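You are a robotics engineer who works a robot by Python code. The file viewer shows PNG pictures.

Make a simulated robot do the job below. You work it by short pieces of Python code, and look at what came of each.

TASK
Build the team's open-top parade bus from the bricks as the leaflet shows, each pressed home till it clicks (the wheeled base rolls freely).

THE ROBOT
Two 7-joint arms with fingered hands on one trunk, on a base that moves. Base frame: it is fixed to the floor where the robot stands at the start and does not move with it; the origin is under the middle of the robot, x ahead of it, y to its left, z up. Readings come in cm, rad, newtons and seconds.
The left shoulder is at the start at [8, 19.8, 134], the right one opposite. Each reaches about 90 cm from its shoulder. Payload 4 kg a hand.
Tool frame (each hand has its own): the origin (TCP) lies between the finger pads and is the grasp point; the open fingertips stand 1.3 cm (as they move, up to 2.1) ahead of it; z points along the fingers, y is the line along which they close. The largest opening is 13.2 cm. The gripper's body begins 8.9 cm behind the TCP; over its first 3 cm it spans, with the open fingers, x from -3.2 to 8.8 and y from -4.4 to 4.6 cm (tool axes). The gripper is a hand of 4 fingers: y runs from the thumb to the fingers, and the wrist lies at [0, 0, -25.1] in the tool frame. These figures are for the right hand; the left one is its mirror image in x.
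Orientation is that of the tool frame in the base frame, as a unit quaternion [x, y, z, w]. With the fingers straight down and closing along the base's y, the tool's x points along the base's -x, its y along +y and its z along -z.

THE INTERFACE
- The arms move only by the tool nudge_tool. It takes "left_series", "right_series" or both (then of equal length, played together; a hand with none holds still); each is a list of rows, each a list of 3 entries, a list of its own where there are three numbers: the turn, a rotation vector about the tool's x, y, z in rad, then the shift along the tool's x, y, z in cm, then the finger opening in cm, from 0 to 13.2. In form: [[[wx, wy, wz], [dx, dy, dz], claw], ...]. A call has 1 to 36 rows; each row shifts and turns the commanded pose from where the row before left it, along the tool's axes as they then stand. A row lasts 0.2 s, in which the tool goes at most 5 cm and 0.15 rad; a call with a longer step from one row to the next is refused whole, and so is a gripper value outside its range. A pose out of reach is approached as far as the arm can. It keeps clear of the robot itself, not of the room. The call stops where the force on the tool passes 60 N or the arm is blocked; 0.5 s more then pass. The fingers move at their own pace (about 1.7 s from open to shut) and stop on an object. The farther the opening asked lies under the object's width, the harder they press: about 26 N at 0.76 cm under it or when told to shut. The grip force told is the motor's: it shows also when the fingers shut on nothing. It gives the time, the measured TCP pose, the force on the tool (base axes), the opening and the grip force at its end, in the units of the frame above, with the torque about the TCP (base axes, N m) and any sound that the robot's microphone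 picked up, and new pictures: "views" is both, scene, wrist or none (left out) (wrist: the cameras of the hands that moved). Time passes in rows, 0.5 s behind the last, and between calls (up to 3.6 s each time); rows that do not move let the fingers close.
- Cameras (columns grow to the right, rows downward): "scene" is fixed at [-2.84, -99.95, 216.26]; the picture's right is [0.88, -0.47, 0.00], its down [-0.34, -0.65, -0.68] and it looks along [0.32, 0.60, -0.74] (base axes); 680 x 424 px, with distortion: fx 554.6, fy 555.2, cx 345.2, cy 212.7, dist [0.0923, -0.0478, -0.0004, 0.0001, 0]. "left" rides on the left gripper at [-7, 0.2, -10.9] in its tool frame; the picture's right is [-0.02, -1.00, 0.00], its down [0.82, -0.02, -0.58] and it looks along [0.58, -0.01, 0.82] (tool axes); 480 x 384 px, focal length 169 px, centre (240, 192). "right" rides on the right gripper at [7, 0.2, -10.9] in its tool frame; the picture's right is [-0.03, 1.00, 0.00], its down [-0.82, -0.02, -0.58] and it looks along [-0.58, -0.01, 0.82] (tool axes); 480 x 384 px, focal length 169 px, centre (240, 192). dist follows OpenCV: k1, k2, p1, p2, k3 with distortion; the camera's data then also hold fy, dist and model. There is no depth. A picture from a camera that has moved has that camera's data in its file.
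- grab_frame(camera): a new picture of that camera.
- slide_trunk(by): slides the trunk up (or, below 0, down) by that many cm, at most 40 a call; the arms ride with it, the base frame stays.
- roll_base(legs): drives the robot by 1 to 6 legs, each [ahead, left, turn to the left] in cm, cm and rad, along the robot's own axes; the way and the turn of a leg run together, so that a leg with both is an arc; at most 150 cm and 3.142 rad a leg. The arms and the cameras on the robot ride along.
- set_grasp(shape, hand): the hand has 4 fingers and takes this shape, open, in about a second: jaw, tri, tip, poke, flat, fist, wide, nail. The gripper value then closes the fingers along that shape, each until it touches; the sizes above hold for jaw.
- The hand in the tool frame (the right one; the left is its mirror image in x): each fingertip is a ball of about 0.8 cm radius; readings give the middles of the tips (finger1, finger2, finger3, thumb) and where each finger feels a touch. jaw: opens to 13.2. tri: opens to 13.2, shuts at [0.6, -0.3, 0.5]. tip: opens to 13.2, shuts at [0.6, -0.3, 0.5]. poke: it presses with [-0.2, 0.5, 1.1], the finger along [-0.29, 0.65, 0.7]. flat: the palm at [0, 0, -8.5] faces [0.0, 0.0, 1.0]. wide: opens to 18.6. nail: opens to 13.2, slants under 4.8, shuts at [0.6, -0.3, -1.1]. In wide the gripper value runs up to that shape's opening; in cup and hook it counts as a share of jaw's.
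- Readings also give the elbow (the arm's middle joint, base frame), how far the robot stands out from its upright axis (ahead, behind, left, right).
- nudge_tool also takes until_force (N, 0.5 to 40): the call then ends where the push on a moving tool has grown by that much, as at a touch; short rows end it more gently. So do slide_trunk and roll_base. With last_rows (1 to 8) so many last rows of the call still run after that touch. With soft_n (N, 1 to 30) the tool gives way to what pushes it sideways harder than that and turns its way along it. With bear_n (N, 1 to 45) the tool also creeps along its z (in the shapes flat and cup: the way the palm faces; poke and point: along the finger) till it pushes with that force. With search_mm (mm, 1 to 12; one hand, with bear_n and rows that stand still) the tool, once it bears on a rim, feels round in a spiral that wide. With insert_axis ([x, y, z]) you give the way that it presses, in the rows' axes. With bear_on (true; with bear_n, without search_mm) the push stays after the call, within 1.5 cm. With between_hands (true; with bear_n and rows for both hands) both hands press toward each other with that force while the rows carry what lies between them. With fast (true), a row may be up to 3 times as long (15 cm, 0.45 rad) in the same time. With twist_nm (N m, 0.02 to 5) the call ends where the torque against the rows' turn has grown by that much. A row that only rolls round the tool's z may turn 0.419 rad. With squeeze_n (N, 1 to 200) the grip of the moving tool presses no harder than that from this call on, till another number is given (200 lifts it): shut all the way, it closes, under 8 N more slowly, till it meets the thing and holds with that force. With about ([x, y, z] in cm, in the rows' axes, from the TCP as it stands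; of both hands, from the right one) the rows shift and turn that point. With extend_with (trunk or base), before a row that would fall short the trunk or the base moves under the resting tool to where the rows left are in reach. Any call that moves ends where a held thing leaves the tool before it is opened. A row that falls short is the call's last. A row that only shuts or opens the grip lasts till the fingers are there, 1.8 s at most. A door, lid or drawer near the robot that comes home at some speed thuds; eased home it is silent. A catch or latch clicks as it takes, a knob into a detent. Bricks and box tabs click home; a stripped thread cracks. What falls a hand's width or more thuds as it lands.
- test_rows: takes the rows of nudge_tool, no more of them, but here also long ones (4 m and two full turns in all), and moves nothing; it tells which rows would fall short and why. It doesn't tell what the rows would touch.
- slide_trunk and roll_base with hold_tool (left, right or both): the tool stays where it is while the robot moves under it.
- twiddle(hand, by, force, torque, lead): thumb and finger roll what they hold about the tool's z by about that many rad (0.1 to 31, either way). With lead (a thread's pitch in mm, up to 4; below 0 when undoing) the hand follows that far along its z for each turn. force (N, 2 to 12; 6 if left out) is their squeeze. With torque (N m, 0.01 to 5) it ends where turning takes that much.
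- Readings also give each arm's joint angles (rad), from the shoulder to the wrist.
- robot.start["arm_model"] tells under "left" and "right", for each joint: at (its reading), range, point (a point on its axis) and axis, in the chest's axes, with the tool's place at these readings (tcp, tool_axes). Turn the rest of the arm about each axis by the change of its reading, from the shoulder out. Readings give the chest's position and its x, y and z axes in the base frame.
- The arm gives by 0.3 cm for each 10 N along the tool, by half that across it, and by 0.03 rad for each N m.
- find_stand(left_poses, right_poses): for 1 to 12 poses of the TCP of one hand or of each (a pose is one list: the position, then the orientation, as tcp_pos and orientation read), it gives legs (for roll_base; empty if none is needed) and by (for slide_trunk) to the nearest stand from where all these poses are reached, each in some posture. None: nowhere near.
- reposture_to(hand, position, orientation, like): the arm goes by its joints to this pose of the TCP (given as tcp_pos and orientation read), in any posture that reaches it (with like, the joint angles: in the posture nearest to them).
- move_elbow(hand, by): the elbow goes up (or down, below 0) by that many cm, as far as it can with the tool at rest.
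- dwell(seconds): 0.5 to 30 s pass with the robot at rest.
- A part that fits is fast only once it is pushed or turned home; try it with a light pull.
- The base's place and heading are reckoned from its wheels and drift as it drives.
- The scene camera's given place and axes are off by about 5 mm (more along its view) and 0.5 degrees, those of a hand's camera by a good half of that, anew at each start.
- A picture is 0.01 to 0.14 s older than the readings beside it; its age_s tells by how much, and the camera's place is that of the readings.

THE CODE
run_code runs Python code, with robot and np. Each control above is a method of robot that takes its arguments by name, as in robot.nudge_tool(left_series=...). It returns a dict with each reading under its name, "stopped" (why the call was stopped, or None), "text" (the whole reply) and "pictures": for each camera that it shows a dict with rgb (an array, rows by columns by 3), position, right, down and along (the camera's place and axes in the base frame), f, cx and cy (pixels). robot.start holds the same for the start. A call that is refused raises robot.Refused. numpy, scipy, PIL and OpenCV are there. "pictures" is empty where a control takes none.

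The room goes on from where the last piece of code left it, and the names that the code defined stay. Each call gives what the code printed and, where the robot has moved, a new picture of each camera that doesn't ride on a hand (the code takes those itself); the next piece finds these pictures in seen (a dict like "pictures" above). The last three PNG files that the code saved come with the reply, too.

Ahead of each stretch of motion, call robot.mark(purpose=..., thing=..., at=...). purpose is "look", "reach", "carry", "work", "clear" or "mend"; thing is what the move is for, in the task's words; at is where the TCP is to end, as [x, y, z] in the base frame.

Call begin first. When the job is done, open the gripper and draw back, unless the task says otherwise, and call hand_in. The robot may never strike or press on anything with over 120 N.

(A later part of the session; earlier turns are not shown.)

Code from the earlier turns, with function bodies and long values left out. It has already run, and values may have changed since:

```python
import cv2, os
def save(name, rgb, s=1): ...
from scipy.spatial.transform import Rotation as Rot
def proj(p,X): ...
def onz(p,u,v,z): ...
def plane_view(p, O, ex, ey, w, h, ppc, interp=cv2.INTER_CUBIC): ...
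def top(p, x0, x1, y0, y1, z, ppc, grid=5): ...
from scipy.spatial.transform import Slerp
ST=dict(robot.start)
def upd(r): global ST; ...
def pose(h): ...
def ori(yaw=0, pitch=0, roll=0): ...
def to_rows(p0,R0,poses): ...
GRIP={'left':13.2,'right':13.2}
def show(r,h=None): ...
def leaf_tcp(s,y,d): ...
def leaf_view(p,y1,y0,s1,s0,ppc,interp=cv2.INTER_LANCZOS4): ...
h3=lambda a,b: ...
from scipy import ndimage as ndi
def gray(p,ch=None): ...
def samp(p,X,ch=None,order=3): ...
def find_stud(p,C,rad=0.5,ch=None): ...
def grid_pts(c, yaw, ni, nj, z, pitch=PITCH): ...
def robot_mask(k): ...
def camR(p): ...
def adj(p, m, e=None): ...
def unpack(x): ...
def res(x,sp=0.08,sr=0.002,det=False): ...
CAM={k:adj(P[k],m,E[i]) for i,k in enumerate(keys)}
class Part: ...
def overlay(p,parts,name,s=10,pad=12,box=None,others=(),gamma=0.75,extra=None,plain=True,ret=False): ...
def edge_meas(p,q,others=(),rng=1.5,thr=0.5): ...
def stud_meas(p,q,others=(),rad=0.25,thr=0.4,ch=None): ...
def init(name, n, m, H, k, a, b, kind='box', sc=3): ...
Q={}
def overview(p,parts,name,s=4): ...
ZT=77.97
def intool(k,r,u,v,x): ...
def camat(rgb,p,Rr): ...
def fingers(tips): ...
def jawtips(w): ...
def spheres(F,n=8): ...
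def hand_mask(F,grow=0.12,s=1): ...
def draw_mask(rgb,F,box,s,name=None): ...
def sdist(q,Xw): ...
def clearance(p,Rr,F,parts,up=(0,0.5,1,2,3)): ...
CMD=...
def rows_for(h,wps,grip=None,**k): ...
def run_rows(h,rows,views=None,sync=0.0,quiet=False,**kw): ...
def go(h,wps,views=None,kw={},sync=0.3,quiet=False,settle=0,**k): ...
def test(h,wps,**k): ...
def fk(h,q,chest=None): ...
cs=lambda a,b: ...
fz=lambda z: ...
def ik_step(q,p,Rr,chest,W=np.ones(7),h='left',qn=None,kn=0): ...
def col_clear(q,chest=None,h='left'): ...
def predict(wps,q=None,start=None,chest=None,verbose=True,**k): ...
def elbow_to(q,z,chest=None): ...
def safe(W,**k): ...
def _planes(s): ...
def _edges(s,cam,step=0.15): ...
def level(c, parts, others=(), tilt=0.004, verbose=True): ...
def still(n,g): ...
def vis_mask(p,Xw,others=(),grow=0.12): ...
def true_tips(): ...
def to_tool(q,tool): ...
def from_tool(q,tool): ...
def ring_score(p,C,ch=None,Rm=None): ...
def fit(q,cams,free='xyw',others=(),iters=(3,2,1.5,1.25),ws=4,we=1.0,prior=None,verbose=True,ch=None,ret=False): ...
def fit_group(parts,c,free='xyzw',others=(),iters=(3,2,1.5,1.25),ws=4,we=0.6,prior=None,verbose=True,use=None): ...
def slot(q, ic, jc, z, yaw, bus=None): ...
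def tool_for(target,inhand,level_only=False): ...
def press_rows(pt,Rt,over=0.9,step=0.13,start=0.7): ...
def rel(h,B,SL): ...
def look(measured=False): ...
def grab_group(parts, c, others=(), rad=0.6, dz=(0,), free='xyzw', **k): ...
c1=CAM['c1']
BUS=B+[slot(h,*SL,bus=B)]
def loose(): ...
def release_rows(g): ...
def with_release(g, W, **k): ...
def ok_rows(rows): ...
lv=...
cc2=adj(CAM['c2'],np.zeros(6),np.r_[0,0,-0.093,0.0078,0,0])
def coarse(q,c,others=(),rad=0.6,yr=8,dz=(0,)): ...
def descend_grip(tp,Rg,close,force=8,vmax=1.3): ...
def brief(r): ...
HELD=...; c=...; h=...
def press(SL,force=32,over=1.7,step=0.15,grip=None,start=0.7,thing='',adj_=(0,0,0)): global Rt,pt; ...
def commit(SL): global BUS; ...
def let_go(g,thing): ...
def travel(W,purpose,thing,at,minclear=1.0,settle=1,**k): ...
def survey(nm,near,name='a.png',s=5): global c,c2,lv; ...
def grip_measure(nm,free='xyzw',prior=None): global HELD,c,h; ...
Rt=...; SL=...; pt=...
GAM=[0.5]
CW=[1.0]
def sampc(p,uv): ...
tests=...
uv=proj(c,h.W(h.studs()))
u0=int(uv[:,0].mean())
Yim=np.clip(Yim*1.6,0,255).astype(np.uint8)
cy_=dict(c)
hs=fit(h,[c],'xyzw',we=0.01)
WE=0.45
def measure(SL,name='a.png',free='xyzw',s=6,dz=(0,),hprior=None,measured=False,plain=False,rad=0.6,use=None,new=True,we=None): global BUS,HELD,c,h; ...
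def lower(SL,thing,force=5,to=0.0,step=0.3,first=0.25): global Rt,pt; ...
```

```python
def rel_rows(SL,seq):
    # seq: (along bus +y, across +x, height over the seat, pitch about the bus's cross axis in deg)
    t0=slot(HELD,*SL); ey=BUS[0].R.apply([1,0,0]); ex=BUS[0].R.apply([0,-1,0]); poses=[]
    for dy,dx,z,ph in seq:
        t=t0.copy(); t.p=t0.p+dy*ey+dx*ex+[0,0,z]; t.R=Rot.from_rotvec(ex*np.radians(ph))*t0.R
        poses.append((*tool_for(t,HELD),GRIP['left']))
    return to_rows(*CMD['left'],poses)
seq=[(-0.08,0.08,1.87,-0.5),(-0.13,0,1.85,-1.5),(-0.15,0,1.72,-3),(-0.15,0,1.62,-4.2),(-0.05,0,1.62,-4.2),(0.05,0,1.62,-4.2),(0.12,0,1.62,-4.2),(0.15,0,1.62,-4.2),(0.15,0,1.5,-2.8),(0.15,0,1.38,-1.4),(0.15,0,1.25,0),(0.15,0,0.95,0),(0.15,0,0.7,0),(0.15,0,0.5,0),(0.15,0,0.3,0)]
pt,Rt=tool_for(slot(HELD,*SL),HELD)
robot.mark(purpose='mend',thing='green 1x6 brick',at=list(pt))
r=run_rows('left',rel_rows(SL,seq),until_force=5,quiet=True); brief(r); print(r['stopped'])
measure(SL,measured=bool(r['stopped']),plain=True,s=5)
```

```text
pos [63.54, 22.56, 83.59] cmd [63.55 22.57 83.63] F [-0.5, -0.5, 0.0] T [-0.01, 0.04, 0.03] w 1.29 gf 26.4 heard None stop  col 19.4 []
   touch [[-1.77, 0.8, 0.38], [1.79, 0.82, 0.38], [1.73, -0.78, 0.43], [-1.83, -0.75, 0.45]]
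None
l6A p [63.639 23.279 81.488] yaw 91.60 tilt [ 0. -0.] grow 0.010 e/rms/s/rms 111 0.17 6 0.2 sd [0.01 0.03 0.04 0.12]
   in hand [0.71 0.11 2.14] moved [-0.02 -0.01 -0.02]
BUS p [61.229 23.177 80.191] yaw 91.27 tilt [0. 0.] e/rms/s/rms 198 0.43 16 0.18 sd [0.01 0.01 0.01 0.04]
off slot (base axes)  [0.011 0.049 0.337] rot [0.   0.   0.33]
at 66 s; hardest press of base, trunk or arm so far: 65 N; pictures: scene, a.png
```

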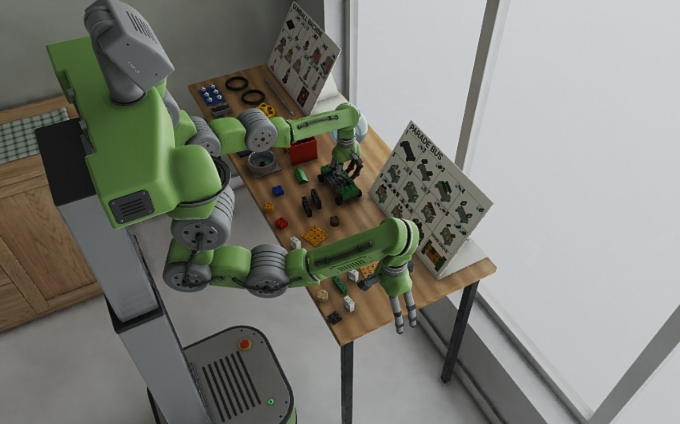

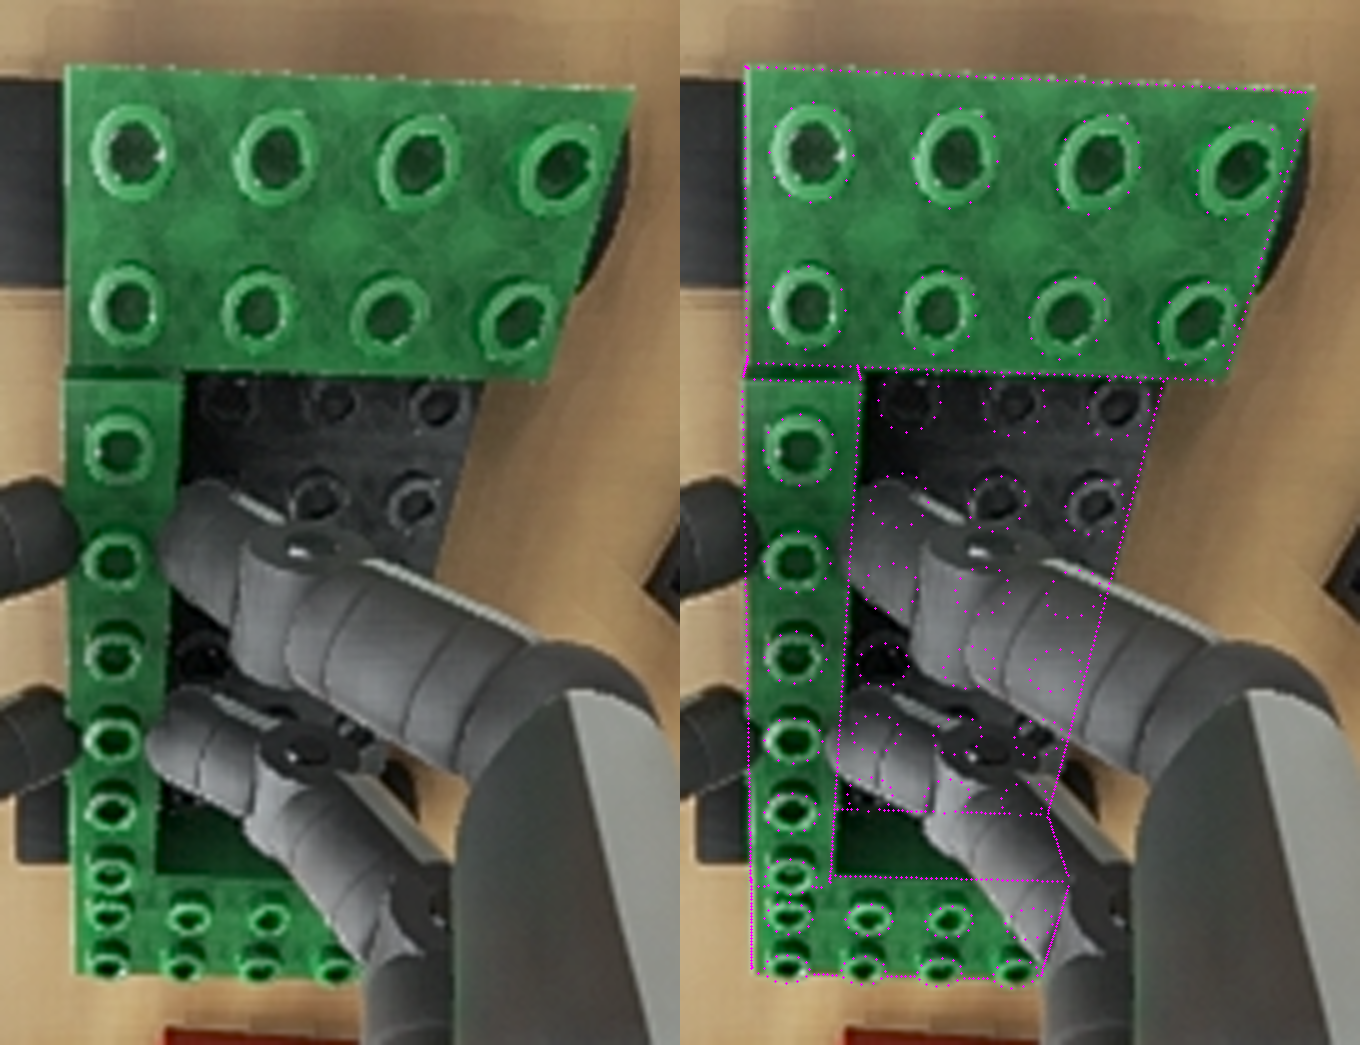

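```python
def push(SL,thing,force=28,over=1.6,step=0.17,comp=0.11,fix=(1,1,1)):
    # from just over the seat: mend what is left of the offset, then press; a slight pull-in offsets the arm's forward give
    global pt,Rt
    pt,Rt=tool_for(slot(HELD,*SL),HELD); p0,R0=CMD['left']
    pt=np.array([pt[0] if fix[0] else p0[0],pt[1] if fix[1] else p0[1],pt[2]]); Rt=Rt if fix[2] else R0
    robot.mark(purpose='work',thing=thing,at=list(pt))
    z0=p0[2]-pt[2]; rad=(pt-[8,19.8,0])*[1,1,0]; rad/=np.linalg.norm(rad); poses=[]
    zs=[]; z=z0
    if z>0.9:
        n=max(2,int(np.ceil((z-0.7)/0.4))); zs=list(np.linspace(z,0.7,n+1)[1:]); z=0.7; nc=max(1,n-1)
    else: nc=1
    zs+=list(np.arange(z-step,-over-1e-6,-step)); sl=Slerp([0,1],Rot.concatenate([R0,Rt]))
    for i,z in enumerate(zs):
        s_=min(1,(i+1)/nc); p=p0+(pt-p0)*s_; p[2]=pt[2]+z; p=p-rad*comp*max(0,0.15-z); poses.append((p,sl(s_),GRIP['left']))
    r=run_rows('left',to_rows(p0,R0,poses),until_force=force,quiet=True); print('seat z %.2f'%pt[2],len(zs),'rows',(r['stopped'] or '')[:20]); brief(r); return r
r=push(SL,'green 1x6 brick',force=28,over=1.5,fix=(1,0,1))
measure(SL,measured=True,plain=True,s=5)
```

```text
seat z 83.29 10 rows 
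pos [63.55, 22.54, 83.11] cmd [63.37 22.56 81.93] F [-3.9, 0.1, 20.5] T [0.01, 0.05, 0.02] w 1.36 gf 25.7 heard click stop  col 19.7 []
   touch [[-1.8, 0.82, 0.39], [1.76, 0.77, 0.43], [1.82, -0.76, 0.42], [-1.79, -0.7, 0.4]]
l6A p [63.658 23.216 81.124] yaw 91.23 tilt [-0.32 -0.  ] grow 0.017 e/rms/s/rms 111 0.2 6 0.08 sd [0.01 0.02 0.03 0.13]
   in hand [0.67 0.11 1.99] moved [-0.03  0.01 -0.16]
BUS p [61.258 23.162 80.187] yaw 91.38 tilt [0. 0.] e/rms/s/rms 189 0.44 16 0.17 sd [0.01 0.01 0.01 0.05]
off slot (base axes)  [ 0.001 -0.005 -0.023] rot [ 0.   -0.32 -0.15]
at 68 s; hardest press of base, trunk or arm so far: 65 N; pictures: scene, a.png
```

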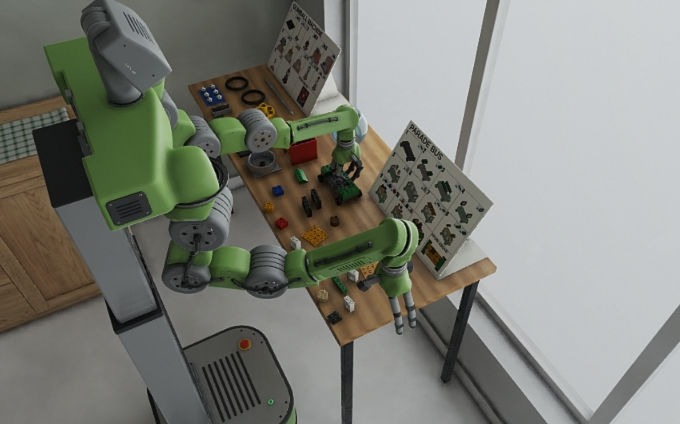

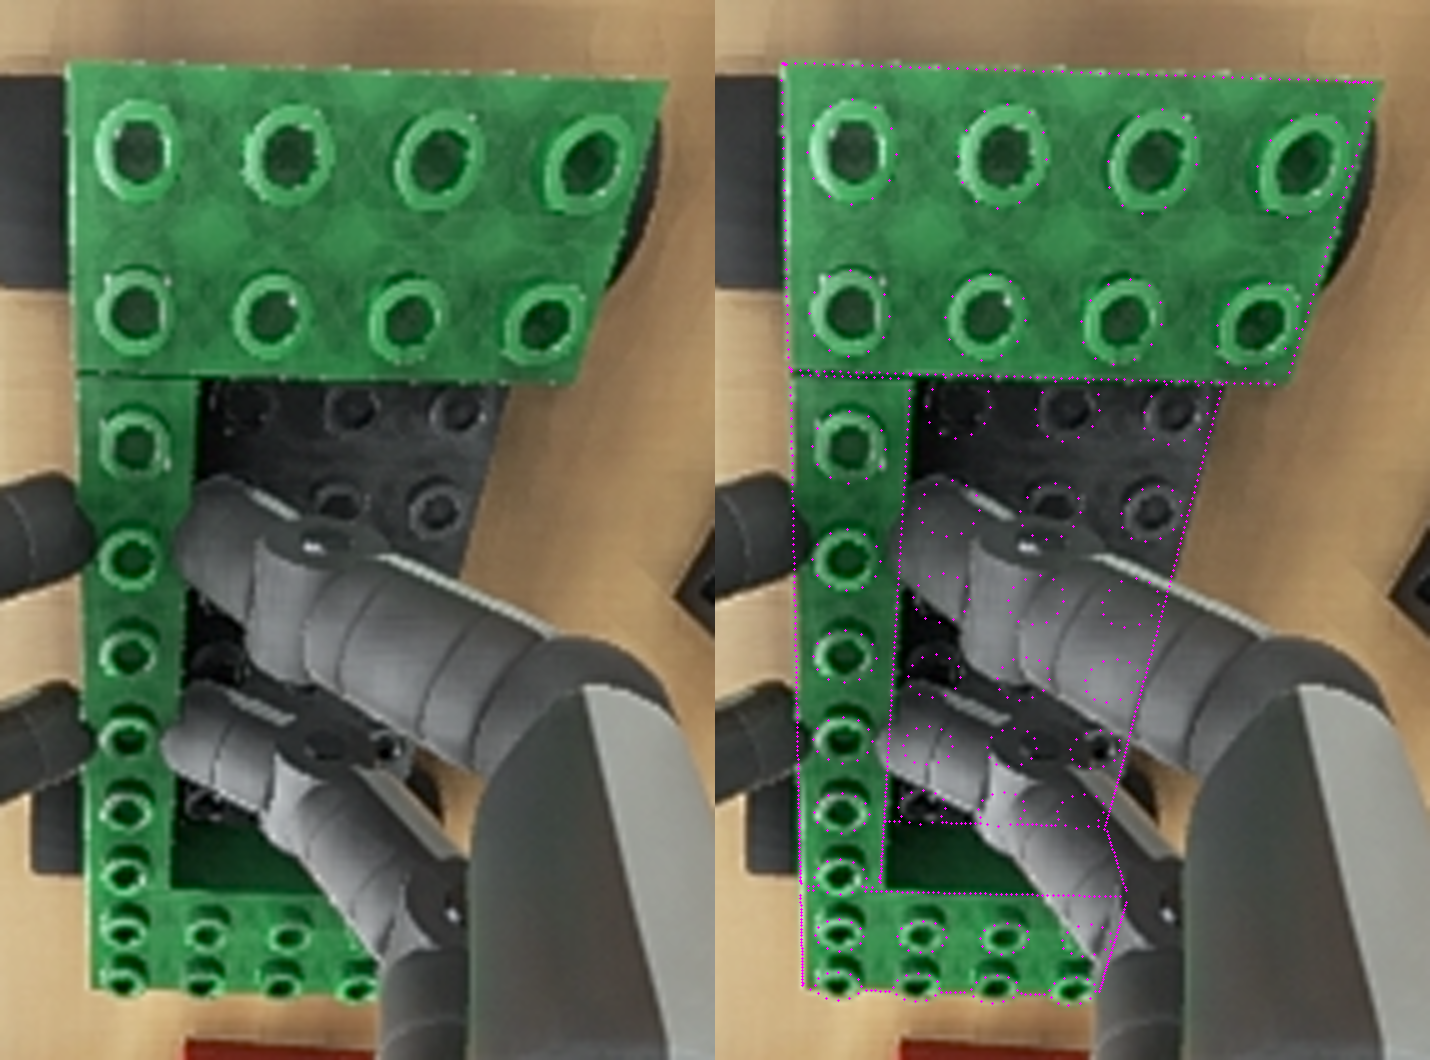

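```python
def release_rows(g):
    p0,R0=CMD['left']; d=np.array([pt[0],pt[1],pose('left')[0][2]+0.02])-p0; rows=[]
    if d[2]>0.2: rows=[[[0,0,0],[float(x) for x in R0.inv().apply(d/2)],GRIP['left']]]*2
    return rows+still(1,g)
commit(SL)
for k in ['p4','wA','l6B','brown']: Q[k]=fit(Q[k],[c1],'xyw',verbose=False) if k!='l6B' else Q[k]
q=Q['l6B']; Rg=ori(q.yaw-180)
for off in (0,0.5): print(clearance(q.W([off,0,1.45+0.5]),Rg,fingers(jawtips(2.3)),loose()))
let_go(2.3,'green 1x6 brick')
p,Rr=CMD['left']; hov=q.W([0.3,0,6.6])
travel([(p+[0,0,4.2],Rr),(hov+[3,3,2.3],ori(q.yaw-177)),(hov,Rg)],'reach','second green 1x6 brick',q.p+[0,0,2])
survey('l6B',['wB','l4','wC','tan','p6','p4','wA'])
save('l.png',c['rgb'],2)
```

```text
{'l6B': 0.35, 'wB': 0.66, 'l4': 2.92, 'wA': 3.98}
{'l6B': 0.35, 'wB': 1.15, 'l4': 3.38, 'wA': 3.58}
pos [63.37, 22.51, 83.19] cmd [63.54 22.57 83.13] F [0.5, 0.1, -0.3] T [0.01, -0.01, 0.01] w 2.24 gf 0.0 heard None stop  col 19.3 []
q [-0.62 -0.43  1.42  0.62  0.64 -1.96  0.87] min column clearance 6.2 err 0.000 max dq 0.13
pos [40.12, -3.2, 84.47] cmd [40.19 -3.3  84.54] F [0.5, 0.5, 0.1] T [0.01, -0.02, 0.0] w 2.37 gf 0.0 heard None stop  col 9.7 []
level dz -0.088 tilt [0.0029 0.0003] sd [0.0227 0.001  0.0013] studs 53 rms 0.09
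l6B p [40.173 -3.717 77.97 ] yaw 67.83 tilt [0. 0.] grow -0.000 e/rms/s/rms 164 0.22 6 0.29 sd [0.01 0.01 0.13]
   l6B shift [ 0.07 -0.1 ] 0.4;   wB shift [-0.08 -0.18] 1.8;   l4 shift [ 0.07 -0.12] 0.1;   wC shift [ 0.04 -0.15] -0.5;   p6 shift [ 0.03 -0.17] -0.0;   p4 shift [ 0.07 -0.11] -0.0;
at 73 s; hardest press of base, trunk or arm so far: 65 N; pictures: scene, a.png, l.png
```

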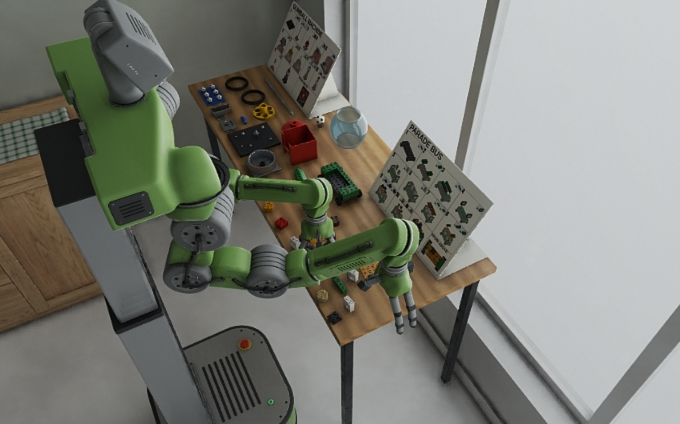

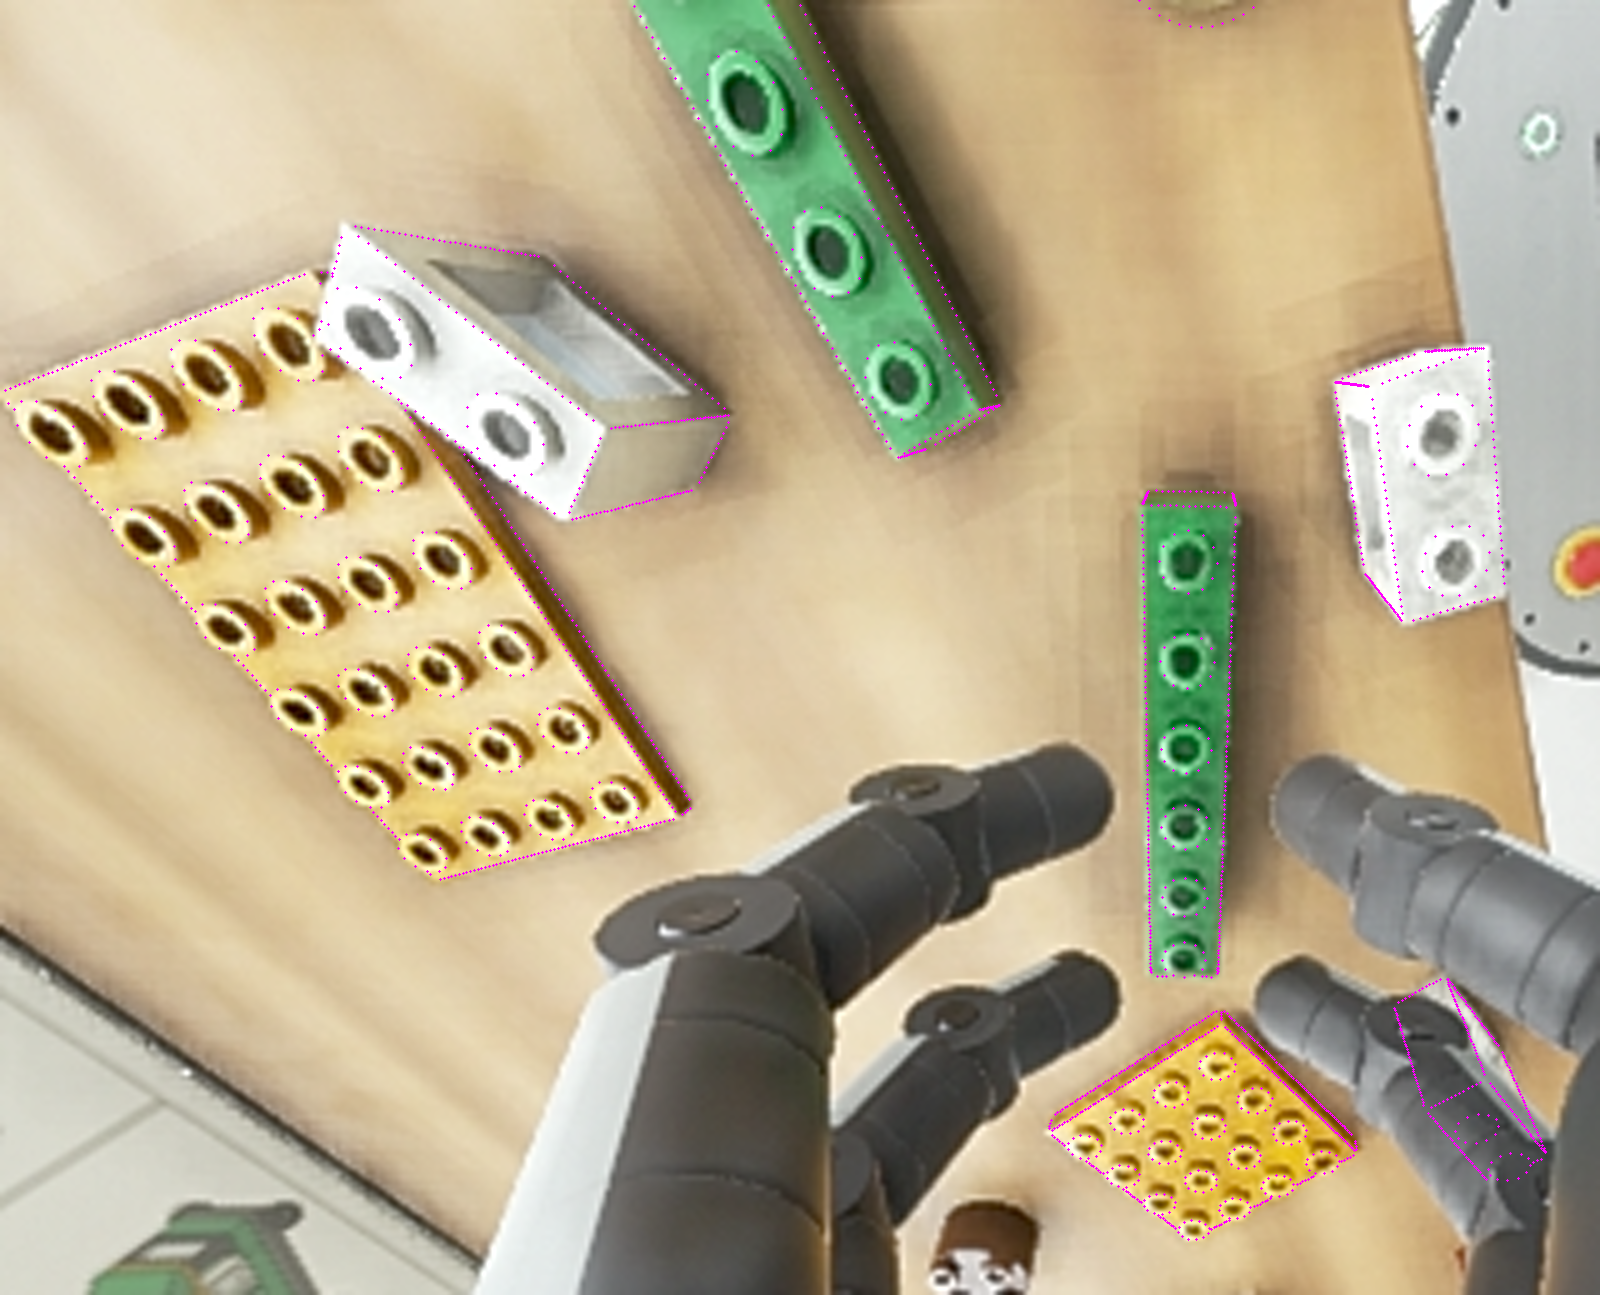

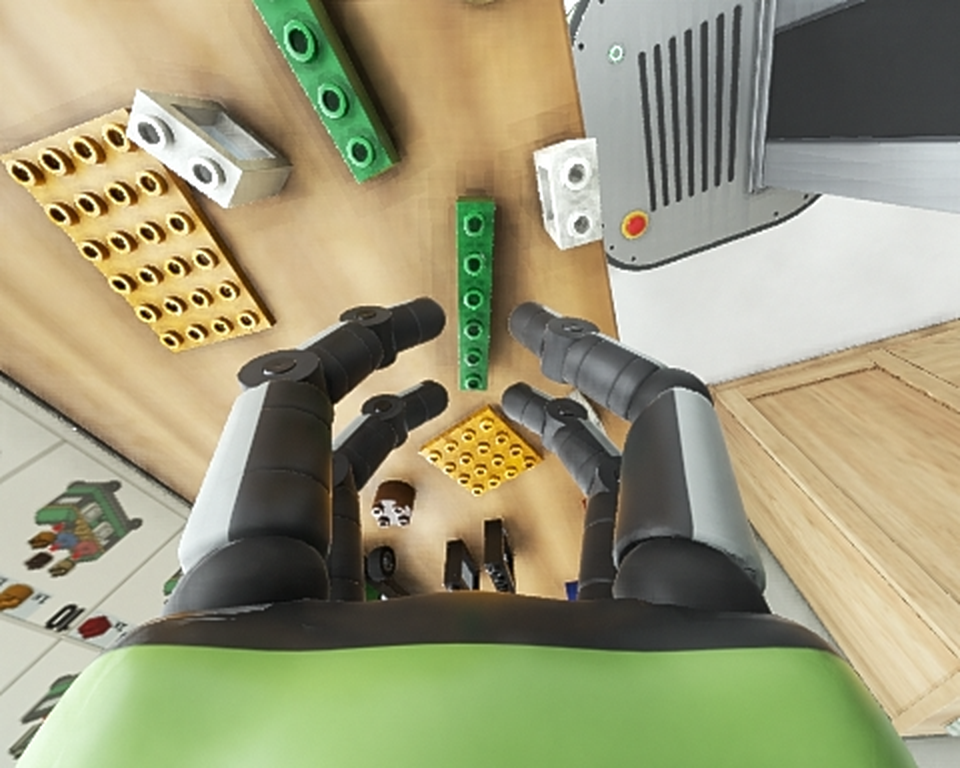

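```python
def slot_pose(SL,dy,dx,z,ph=0):
    t=slot(HELD,*SL); ey=BUS[0].R.apply([1,0,0]); ex=BUS[0].R.apply([0,-1,0])
    t.p=t.p+dy*ey+dx*ex+[0,0,z]; t.R=Rot.from_rotvec(ex*np.radians(ph))*t.R; return tool_for(t,HELD)
q=Q['l6B']; Rg=ori(q.yaw-180); tp=q.W([0.15,0.05,1.5+0.5])-[0,0,lv[0]]
print(clearance(tp,Rg,fingers(ST['left_fingertips']),loose()))
if descend_grip(tp,Rg,0.3):
    grip_measure('l6B')
    SL=(5,0.5,0,0); pt,Rt=tool_for(slot(HELD,*SL),HELD); p0,R0=CMD['left']
    print('at the seat',clearance(pt,Rt,fingers(jawtips(2.2)),BUS))
    ph,Rh=slot_pose(SL,-0.15,0,3.1,-4.2)
    travel([(p0+[0,0,5.2],R0),(ph+[-6,-9,1.8],ori(-95)),(ph+[-0.5,-1,1.0],Rh),(ph,Rh)],'carry','second green 1x6 brick',pt,vmax=3.2,blend=2)
    measure(SL,plain=True,s=5)
```

```text
{'l6B': 0.18, 'wB': 0.93, 'l4': 3.15, 'wA': 4.03}
pos [40.03, -3.53, 80.02] cmd [40.18 -3.56 80.06] F [-1.3, -0.4, 0.7] T [-0.01, -0.01, 0.0] w 1.35 gf 25.4 heard None stop  col 9.3 []
   touch [[-1.84, 0.65, 0.44], [1.73, 0.71, 0.48], [1.72, -0.84, 0.42], [-1.78, -0.87, 0.41]]
l6B p [40.136 -3.704 78.227] yaw 67.42 tilt [0. 0.] grow 0.015 e/rms/s/rms 130 0.35 6 0.21 sd [0.01 0.01 0.02 0.13]
   in hand [-0.15  0.01  1.83] expected z 2.0
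at the seat {'base': 0.01, 'l6A': 0.15, 'gA': 2.01, 'gB': 2.35}
q [ 0.11  0.22  1.01  0.35  0.69 -1.92  0.54] min column clearance 5.5 err 0.000 max dq 0.10
pos [58.6, 23.23, 85.91] cmd [58.77 23.24 86.02] F [0.5, 0.0, -0.3] T [0.02, 0.0, 0.01] w 1.36 gf 25.9 heard None stop  col 14.3 []
   touch [[-1.78, 0.66, 0.43], [1.8, 0.68, 0.3], [1.82, -0.81, 0.38], [-1.81, -0.86, 0.38]]
l6B p [58.83  22.939 84.197] yaw 91.62 tilt [-0.06  4.2 ] grow 0.014 e/rms/s/rms 129 0.15 6 0.11 sd [0.01 0.01 0.03 0.14]
   in hand [-0.17  0.05  1.84] moved [-0.01  0.04  0.01]
BUS p [61.39  23.185 80.281] yaw 91.36 tilt [0. 0.] e/rms/s/rms 182 0.46 18 0.12 sd [0.01 0.   0.01 0.05]
off slot (base axes)  [-0.161 -0.19   2.956] rot [-4.2  -0.05  0.26]
at 80 s; hardest press of base, trunk or arm so far: 65 N; pictures: scene, a.png
```

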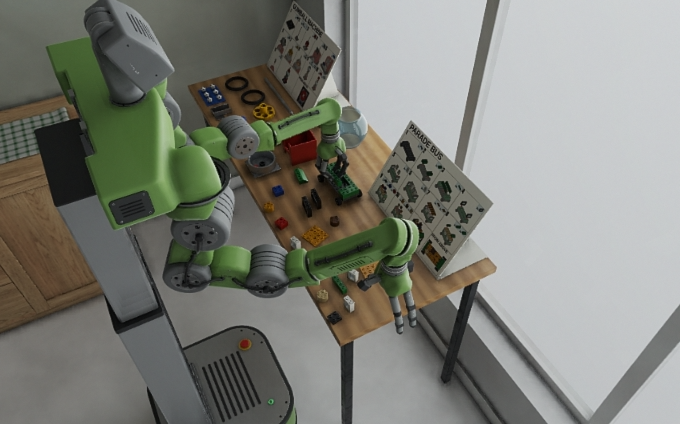

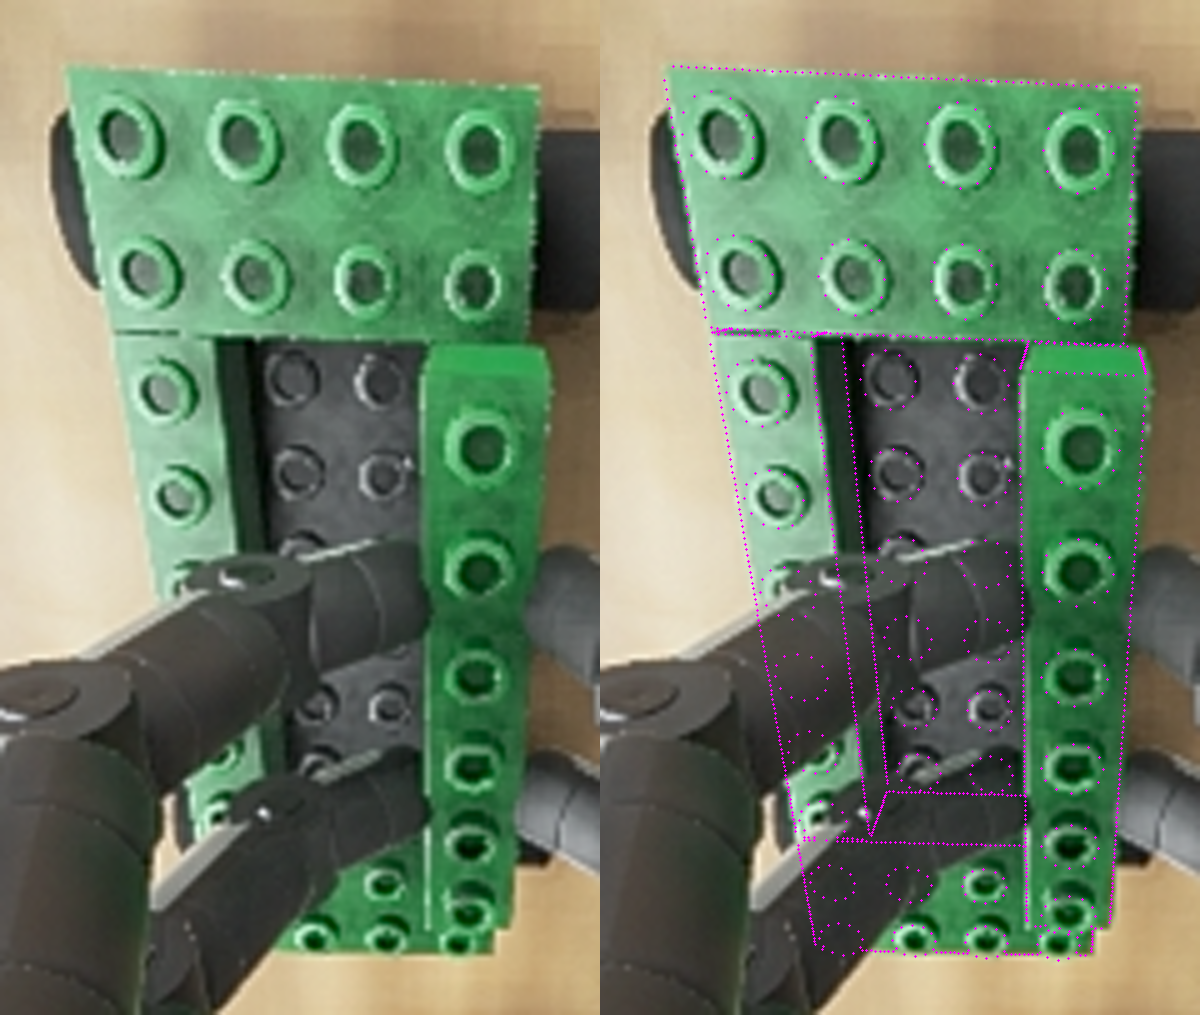

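```python
seq=[(-0.17,-0.05,2.7,-4.2),(-0.17,0,2.3,-4.2),(-0.17,0,1.9,-4.2),(-0.17,0,1.62,-4.2),(-0.06,0,1.62,-4.2),(0.05,0,1.62,-4.2),(0.12,0,1.62,-4.2),(0.15,0,1.62,-4.2),(0.15,0,1.5,-2.8),(0.15,0,1.38,-1.4),(0.15,0,1.25,0),(0.15,0,0.95,0),(0.15,0,0.7,0),(0.15,0,0.5,0),(0.15,0,0.35,0)]
r=run_rows('left',rel_rows(SL,seq),until_force=5,quiet=True); brief(r); print(r['stopped'])
measure(SL,measured=bool(r['stopped']),plain=True,s=5)
def offs(SL):
    t=slot(h,*SL); return h.p-t.p,np.degrees((h.R*t.R.inv()).as_rotvec())
d,a=offs(SL)
if not r['stopped'] and np.abs(d[:2]).max()<0.13 and d[2]<0.6:
    r=push(SL,'second green 1x6 brick',force=28,over=1.55,comp=0.14,fix=(1,0,1))
    measure(SL,measured=True,plain=True,s=5,name='b.png')
```

```text
pos [58.99, 23.42, 83.47] cmd [58.93 23.44 83.43] F [-0.2, 0.2, 0.7] T [0.02, 0.0, -0.04] w 1.36 gf 26.0 heard None stop  col 14.6 []
   touch [[-1.71, 0.76, 0.45], [1.77, 0.64, 0.42], [1.84, -0.77, 0.39], [-1.78, -0.78, 0.35]]
None
l6B p [58.986 23.29  81.58 ] yaw 91.42 tilt [0. 0.] grow 0.021 e/rms/s/rms 111 0.13 6 0.12 sd [0.01 0.02 0.02 0.12]
   in hand [-0.15  0.05  1.85] moved [ 0.01 -0.    0.01]
BUS p [61.193 23.339 80.221] yaw 91.62 tilt [0. 0.] e/rms/s/rms 191 0.51 20 0.24 sd [0.01 0.   0.01 0.04]
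off slot (base axes)  [0.192 0.019 0.4  ] rot [-0.   0.  -0.2]
at 84 s; hardest press of base, trunk or arm so far: 65 N; pictures: scene, a.png
```

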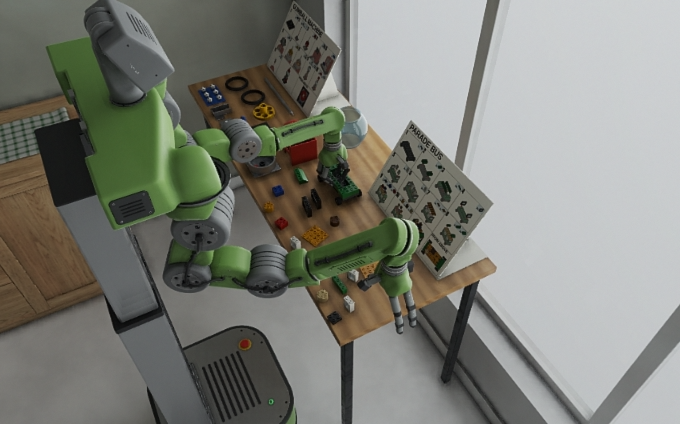

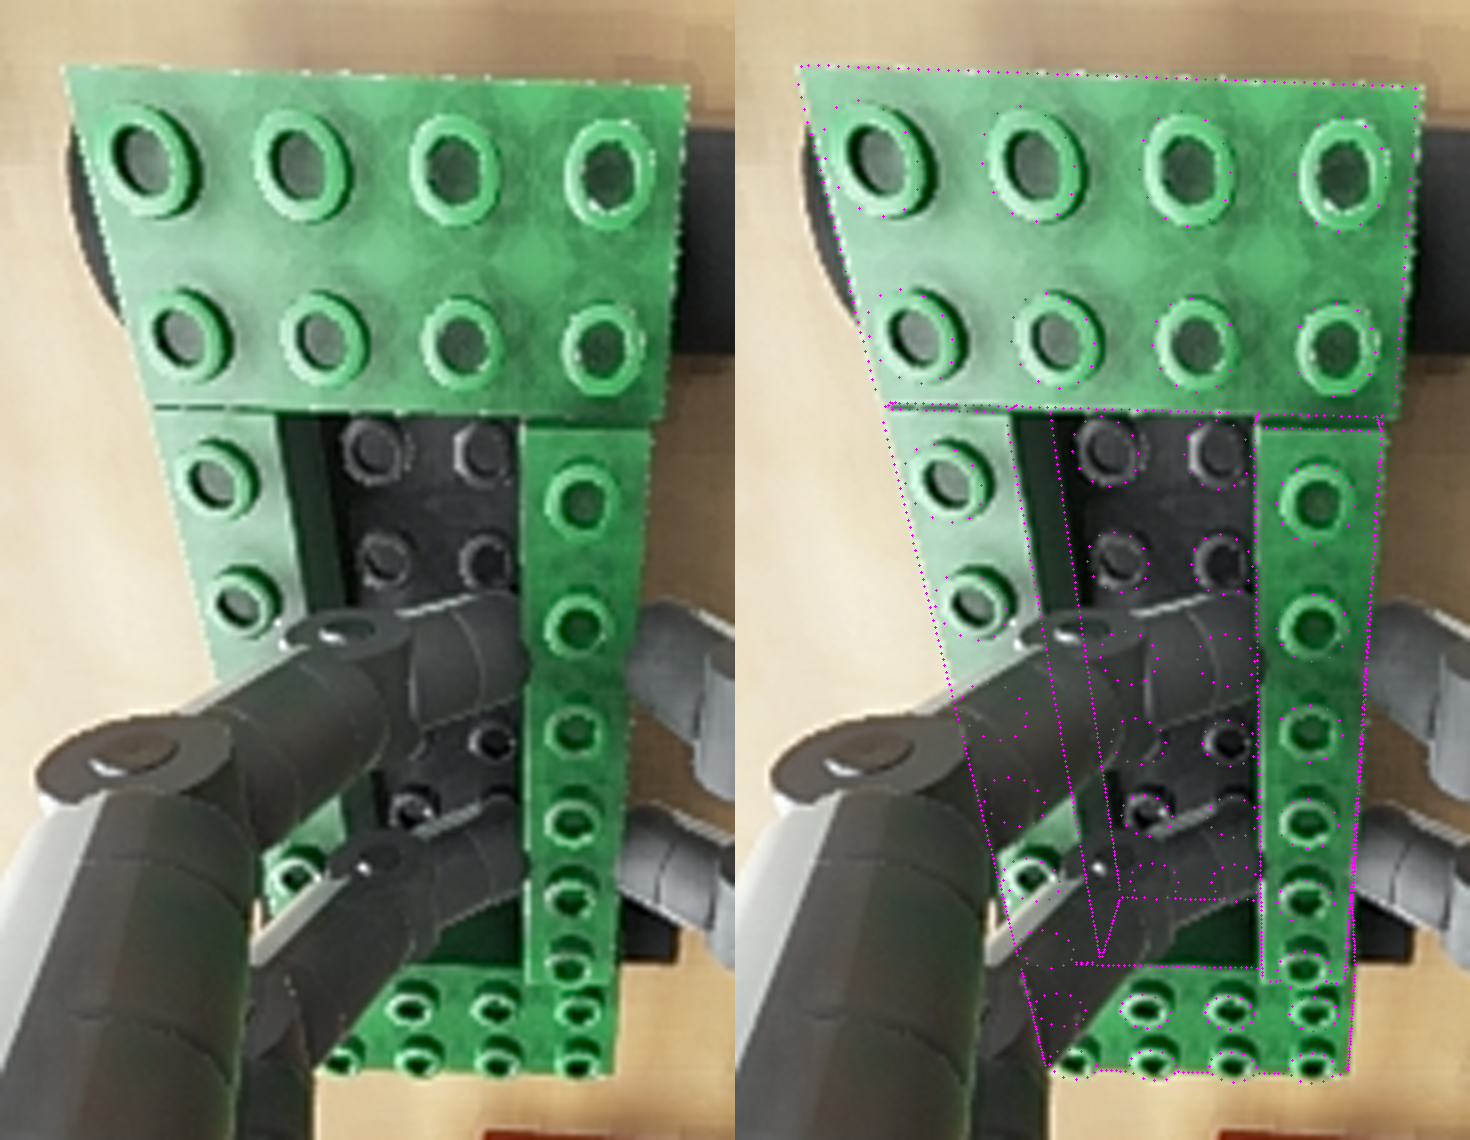

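```python
def push(SL,thing,force=28,over=1.6,step=0.17,comp=0.13,fix=(1,1,1),pre=0):
    global pt,Rt
    pt,Rt=tool_for(slot(HELD,*SL),HELD); p0,R0=CMD['left']
    pt=np.array([pt[0] if fix[0] else p0[0],pt[1] if fix[1] else p0[1],pt[2]]); Rt=Rt if fix[2] else R0
    robot.mark(purpose='work',thing=thing,at=list(pt))
    z0=p0[2]-pt[2]; rad=(pt-[8,19.8,0])*[1,1,0]; rad/=np.linalg.norm(rad); poses=[]
    zs=[z0]*pre; z=z0
    if z>0.9:
        n=max(2,int(np.ceil((z-0.7)/0.4))); zs+=list(np.linspace(z,0.7,n+1)[1:]); z=0.7; nc=max(1,n-1)
    else: nc=1
    nc=max(nc,int(np.ceil((R0.inv()*Rt).magnitude()/0.1)))
    zs+=list(np.arange(z-step,-over-1e-6,-step)); sl=Slerp([0,1],Rot.concatenate([R0,Rt]))
    for i,z in enumerate(zs):
        s_=min(1,(i+1)/nc); p=p0+(pt-p0)*s_; p[2]=pt[2]+z; p=p-rad*comp*max(0,0.15-z); poses.append((p,sl(s_),GRIP['left']))
    r=run_rows('left',to_rows(p0,R0,poses),until_force=force,quiet=True); print('seat z %.2f'%pt[2],len(zs),'rows',(r['stopped'] or '')[:20]); brief(r); return r
r=push(SL,'second green 1x6 brick',force=28,over=1.5,fix=(1,0,1),pre=2)
measure(SL,measured=True,plain=True,s=5)
```

```text
seat z 83.03 13 rows 
pos [58.79, 23.49, 82.89] cmd [58.53 23.43 81.56] F [-4.5, 0.0, 25.3] T [-0.04, 0.12, -0.01] w 1.46 gf 26.1 heard click stop  col 14.7 []
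   touch [[-1.84, 0.72, 0.35], [1.87, 0.77, 0.3], [1.79, -0.89, 0.4], [-1.81, -0.81, 0.37]]
l6B p [58.846 23.34  81.161] yaw 91.57 tilt [-0.37 -0.05] grow 0.027 e/rms/s/rms 118 0.15 6 0.14 sd [0.01 0.01 0.02 0.13]
   in hand [-0.15  0.04  1.73] moved [ 0.   -0.01 -0.12]
BUS p [61.233 23.402 80.197] yaw 91.50 tilt [0. 0.] e/rms/s/rms 176 0.52 20 0.21 sd [0.01 0.   0.01 0.05]
off slot (base axes)  [0.012 0.001 0.003] rot [ 0.05 -0.37  0.07]
at 87 s; hardest press of base, trunk or arm so far: 65 N; pictures: scene, a.png
```

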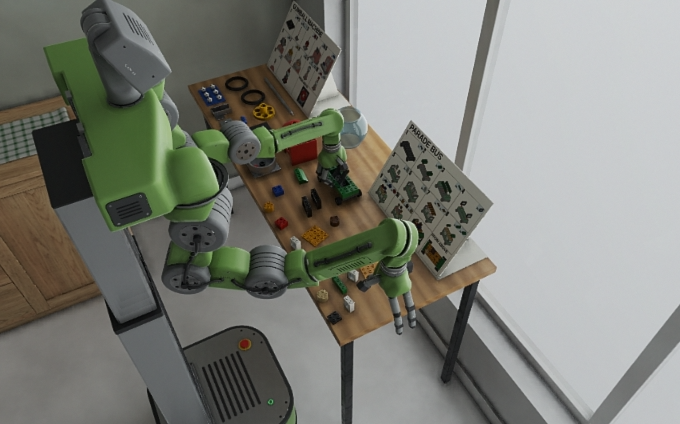

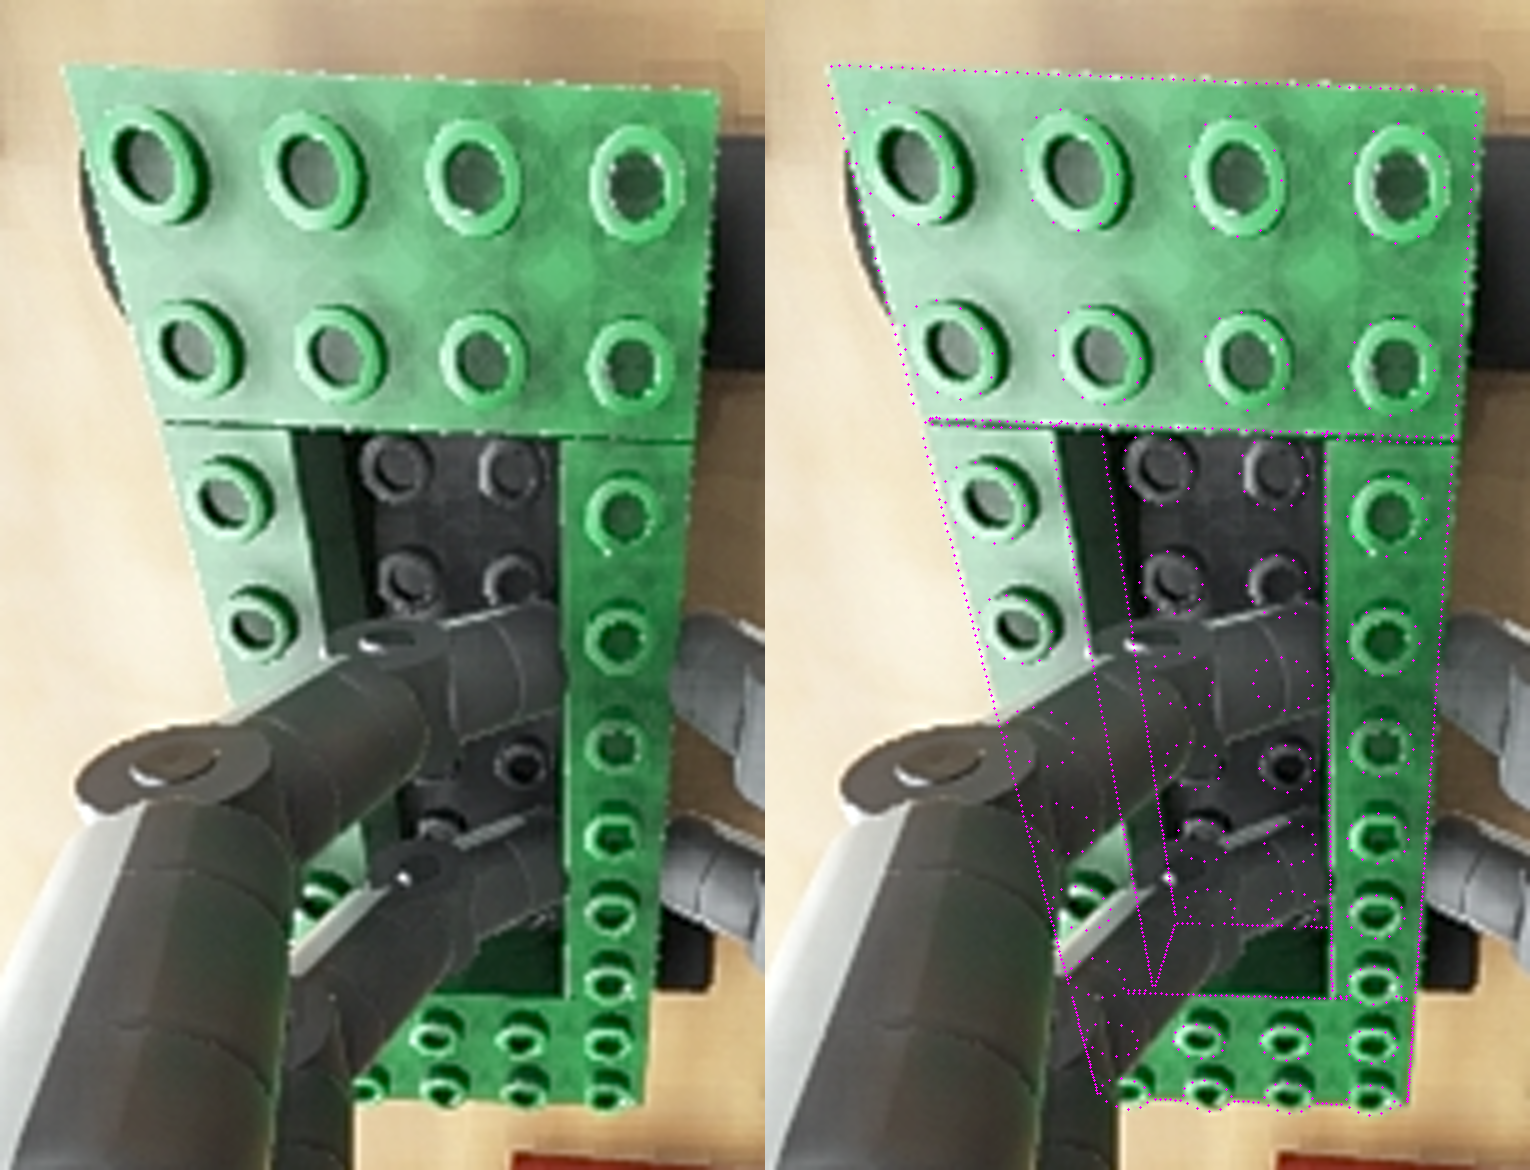

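```python
commit(SL)
print([k for k in CAM if k[0]=='c'][:20])
for k in CAM:
    if k[0]=='c' and 'tool' in CAM[k]: print(k,CAM[k]['tool'][0].round(1),end='; ')
ch_=CAM['c5']; bb=Part('base',10,4,0.96,[61.188,23.576,80.115],90.23)
for uv in [(718,363),(1150,375)]:
    print(bb.Lc(onz(ch_,*h3(*uv),79.6)).round(2))
cg=[CAM[k] for k in CAM if k[0]=='c' and 'tool' in CAM[k] and abs(CAM[k]['tool'][0][0]-41.3)<0.3 and CAM[k]['tool'][0][2]>84][0]
kq=fit(Q['kA'],[cg],'xyw')
ex=kq.R.apply([-1,0,0]); O=kq.W([4,0.77,4.5])
im=plane_view(cg,O,ex,[0,0,-1],8,5,100)
for z in np.arange(0,5,0.5): cv2.line(im,(0,int(z*100)),(20,int(z*100)),(0,255,255),1); cv2.putText(im,'%.1f'%(4.5-z),(22,int(z*100)+4),0,0.5,(0,255,255),1)
save('a.png',(255*(im/255.)**0.7).astype(np.uint8))
q=Q['kA']; Rg=ori(q.yaw-180)
for off in (0,0.3,0.6):
    for oy in (0,-0.1): print(off,oy,clearance(q.W([off,oy,3.55+0.5]),Rg,fingers(jawtips(2.2)),loose()+BUS))
```

```text
['c1', 'c2', 'c3', 'c4', 'c5', 'c6', 'c7', 'c8', 'c9', 'c10', 'c11', 'c12', 'c13', 'c14', 'c15', 'c16', 'c17', 'c18', 'c19', 'c20']
c1 [44.6 19.9 89.3]; c2 [35.3 33.8 84.8]; c3 [35.3 33.8 80.1]; c4 [35.3 33.8 80.1]; c5 [60.7 30.1 84.5]; c6 [60.6 30.  83.3]; c7 [60.7 30.  81.4]; c8 [60.7 29.8 83. ]; c9 [41.3 25.1 84.9]; c10 [41.3 25.3 80. ]; c11 [60.5 16.9 84.4]; c12 [60.6 16.5 82.8]; c13 [46.3 30.  84.2]; c14 [46.3 29.  80.1]; c15 [63.4 22.5 86.1]; c16 [63.7 22.4 85. ]; c17 [63.6 22.6 83.6]; c18 [63.6 22.5 83.1]; c19 [40.2 -3.3 84.5]; c20 [40.2 -3.6 80.1]; c21 [58.8 23.2 86. ]; c22 [58.9 23.4 83.4]; c23 [58.8 23.5 82.9]; [ 6.51 -3.12 -0.52]
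[-6.46 -3.11 -0.52]
kA p [51.069 20.998 77.97 ] yaw 83.69 tilt [0. 0.] grow 0.019 e/rms/s/rms 171 0.25 4 0.08 sd [0.01 0.01 0.16]
0 0 {'kB': 0.19, 'kA': 0.3, 'l6B': 2.36, 'gB': 2.83}
0 -0.1 {'kA': 0.2, 'kB': 0.24, 'l6B': 2.26, 'gB': 2.73}
0.3 0 {'kB': 0.24, 'kA': 0.3, 'l6B': 2.32, 'gB': 2.82}
0.3 -0.1 {'kA': 0.2, 'kB': 0.32, 'l6B': 2.23, 'gB': 2.72}
0.6 0 {'kB': 0.23, 'kA': 0.3, 'l6B': 2.28, 'gB': 2.83}
0.6 -0.1 {'kA': 0.2, 'kB': 0.31, 'l6B': 2.19, 'gB': 2.73}
at 87 s; hardest press of base, trunk or arm so far: 65 N; pictures: a.png
```

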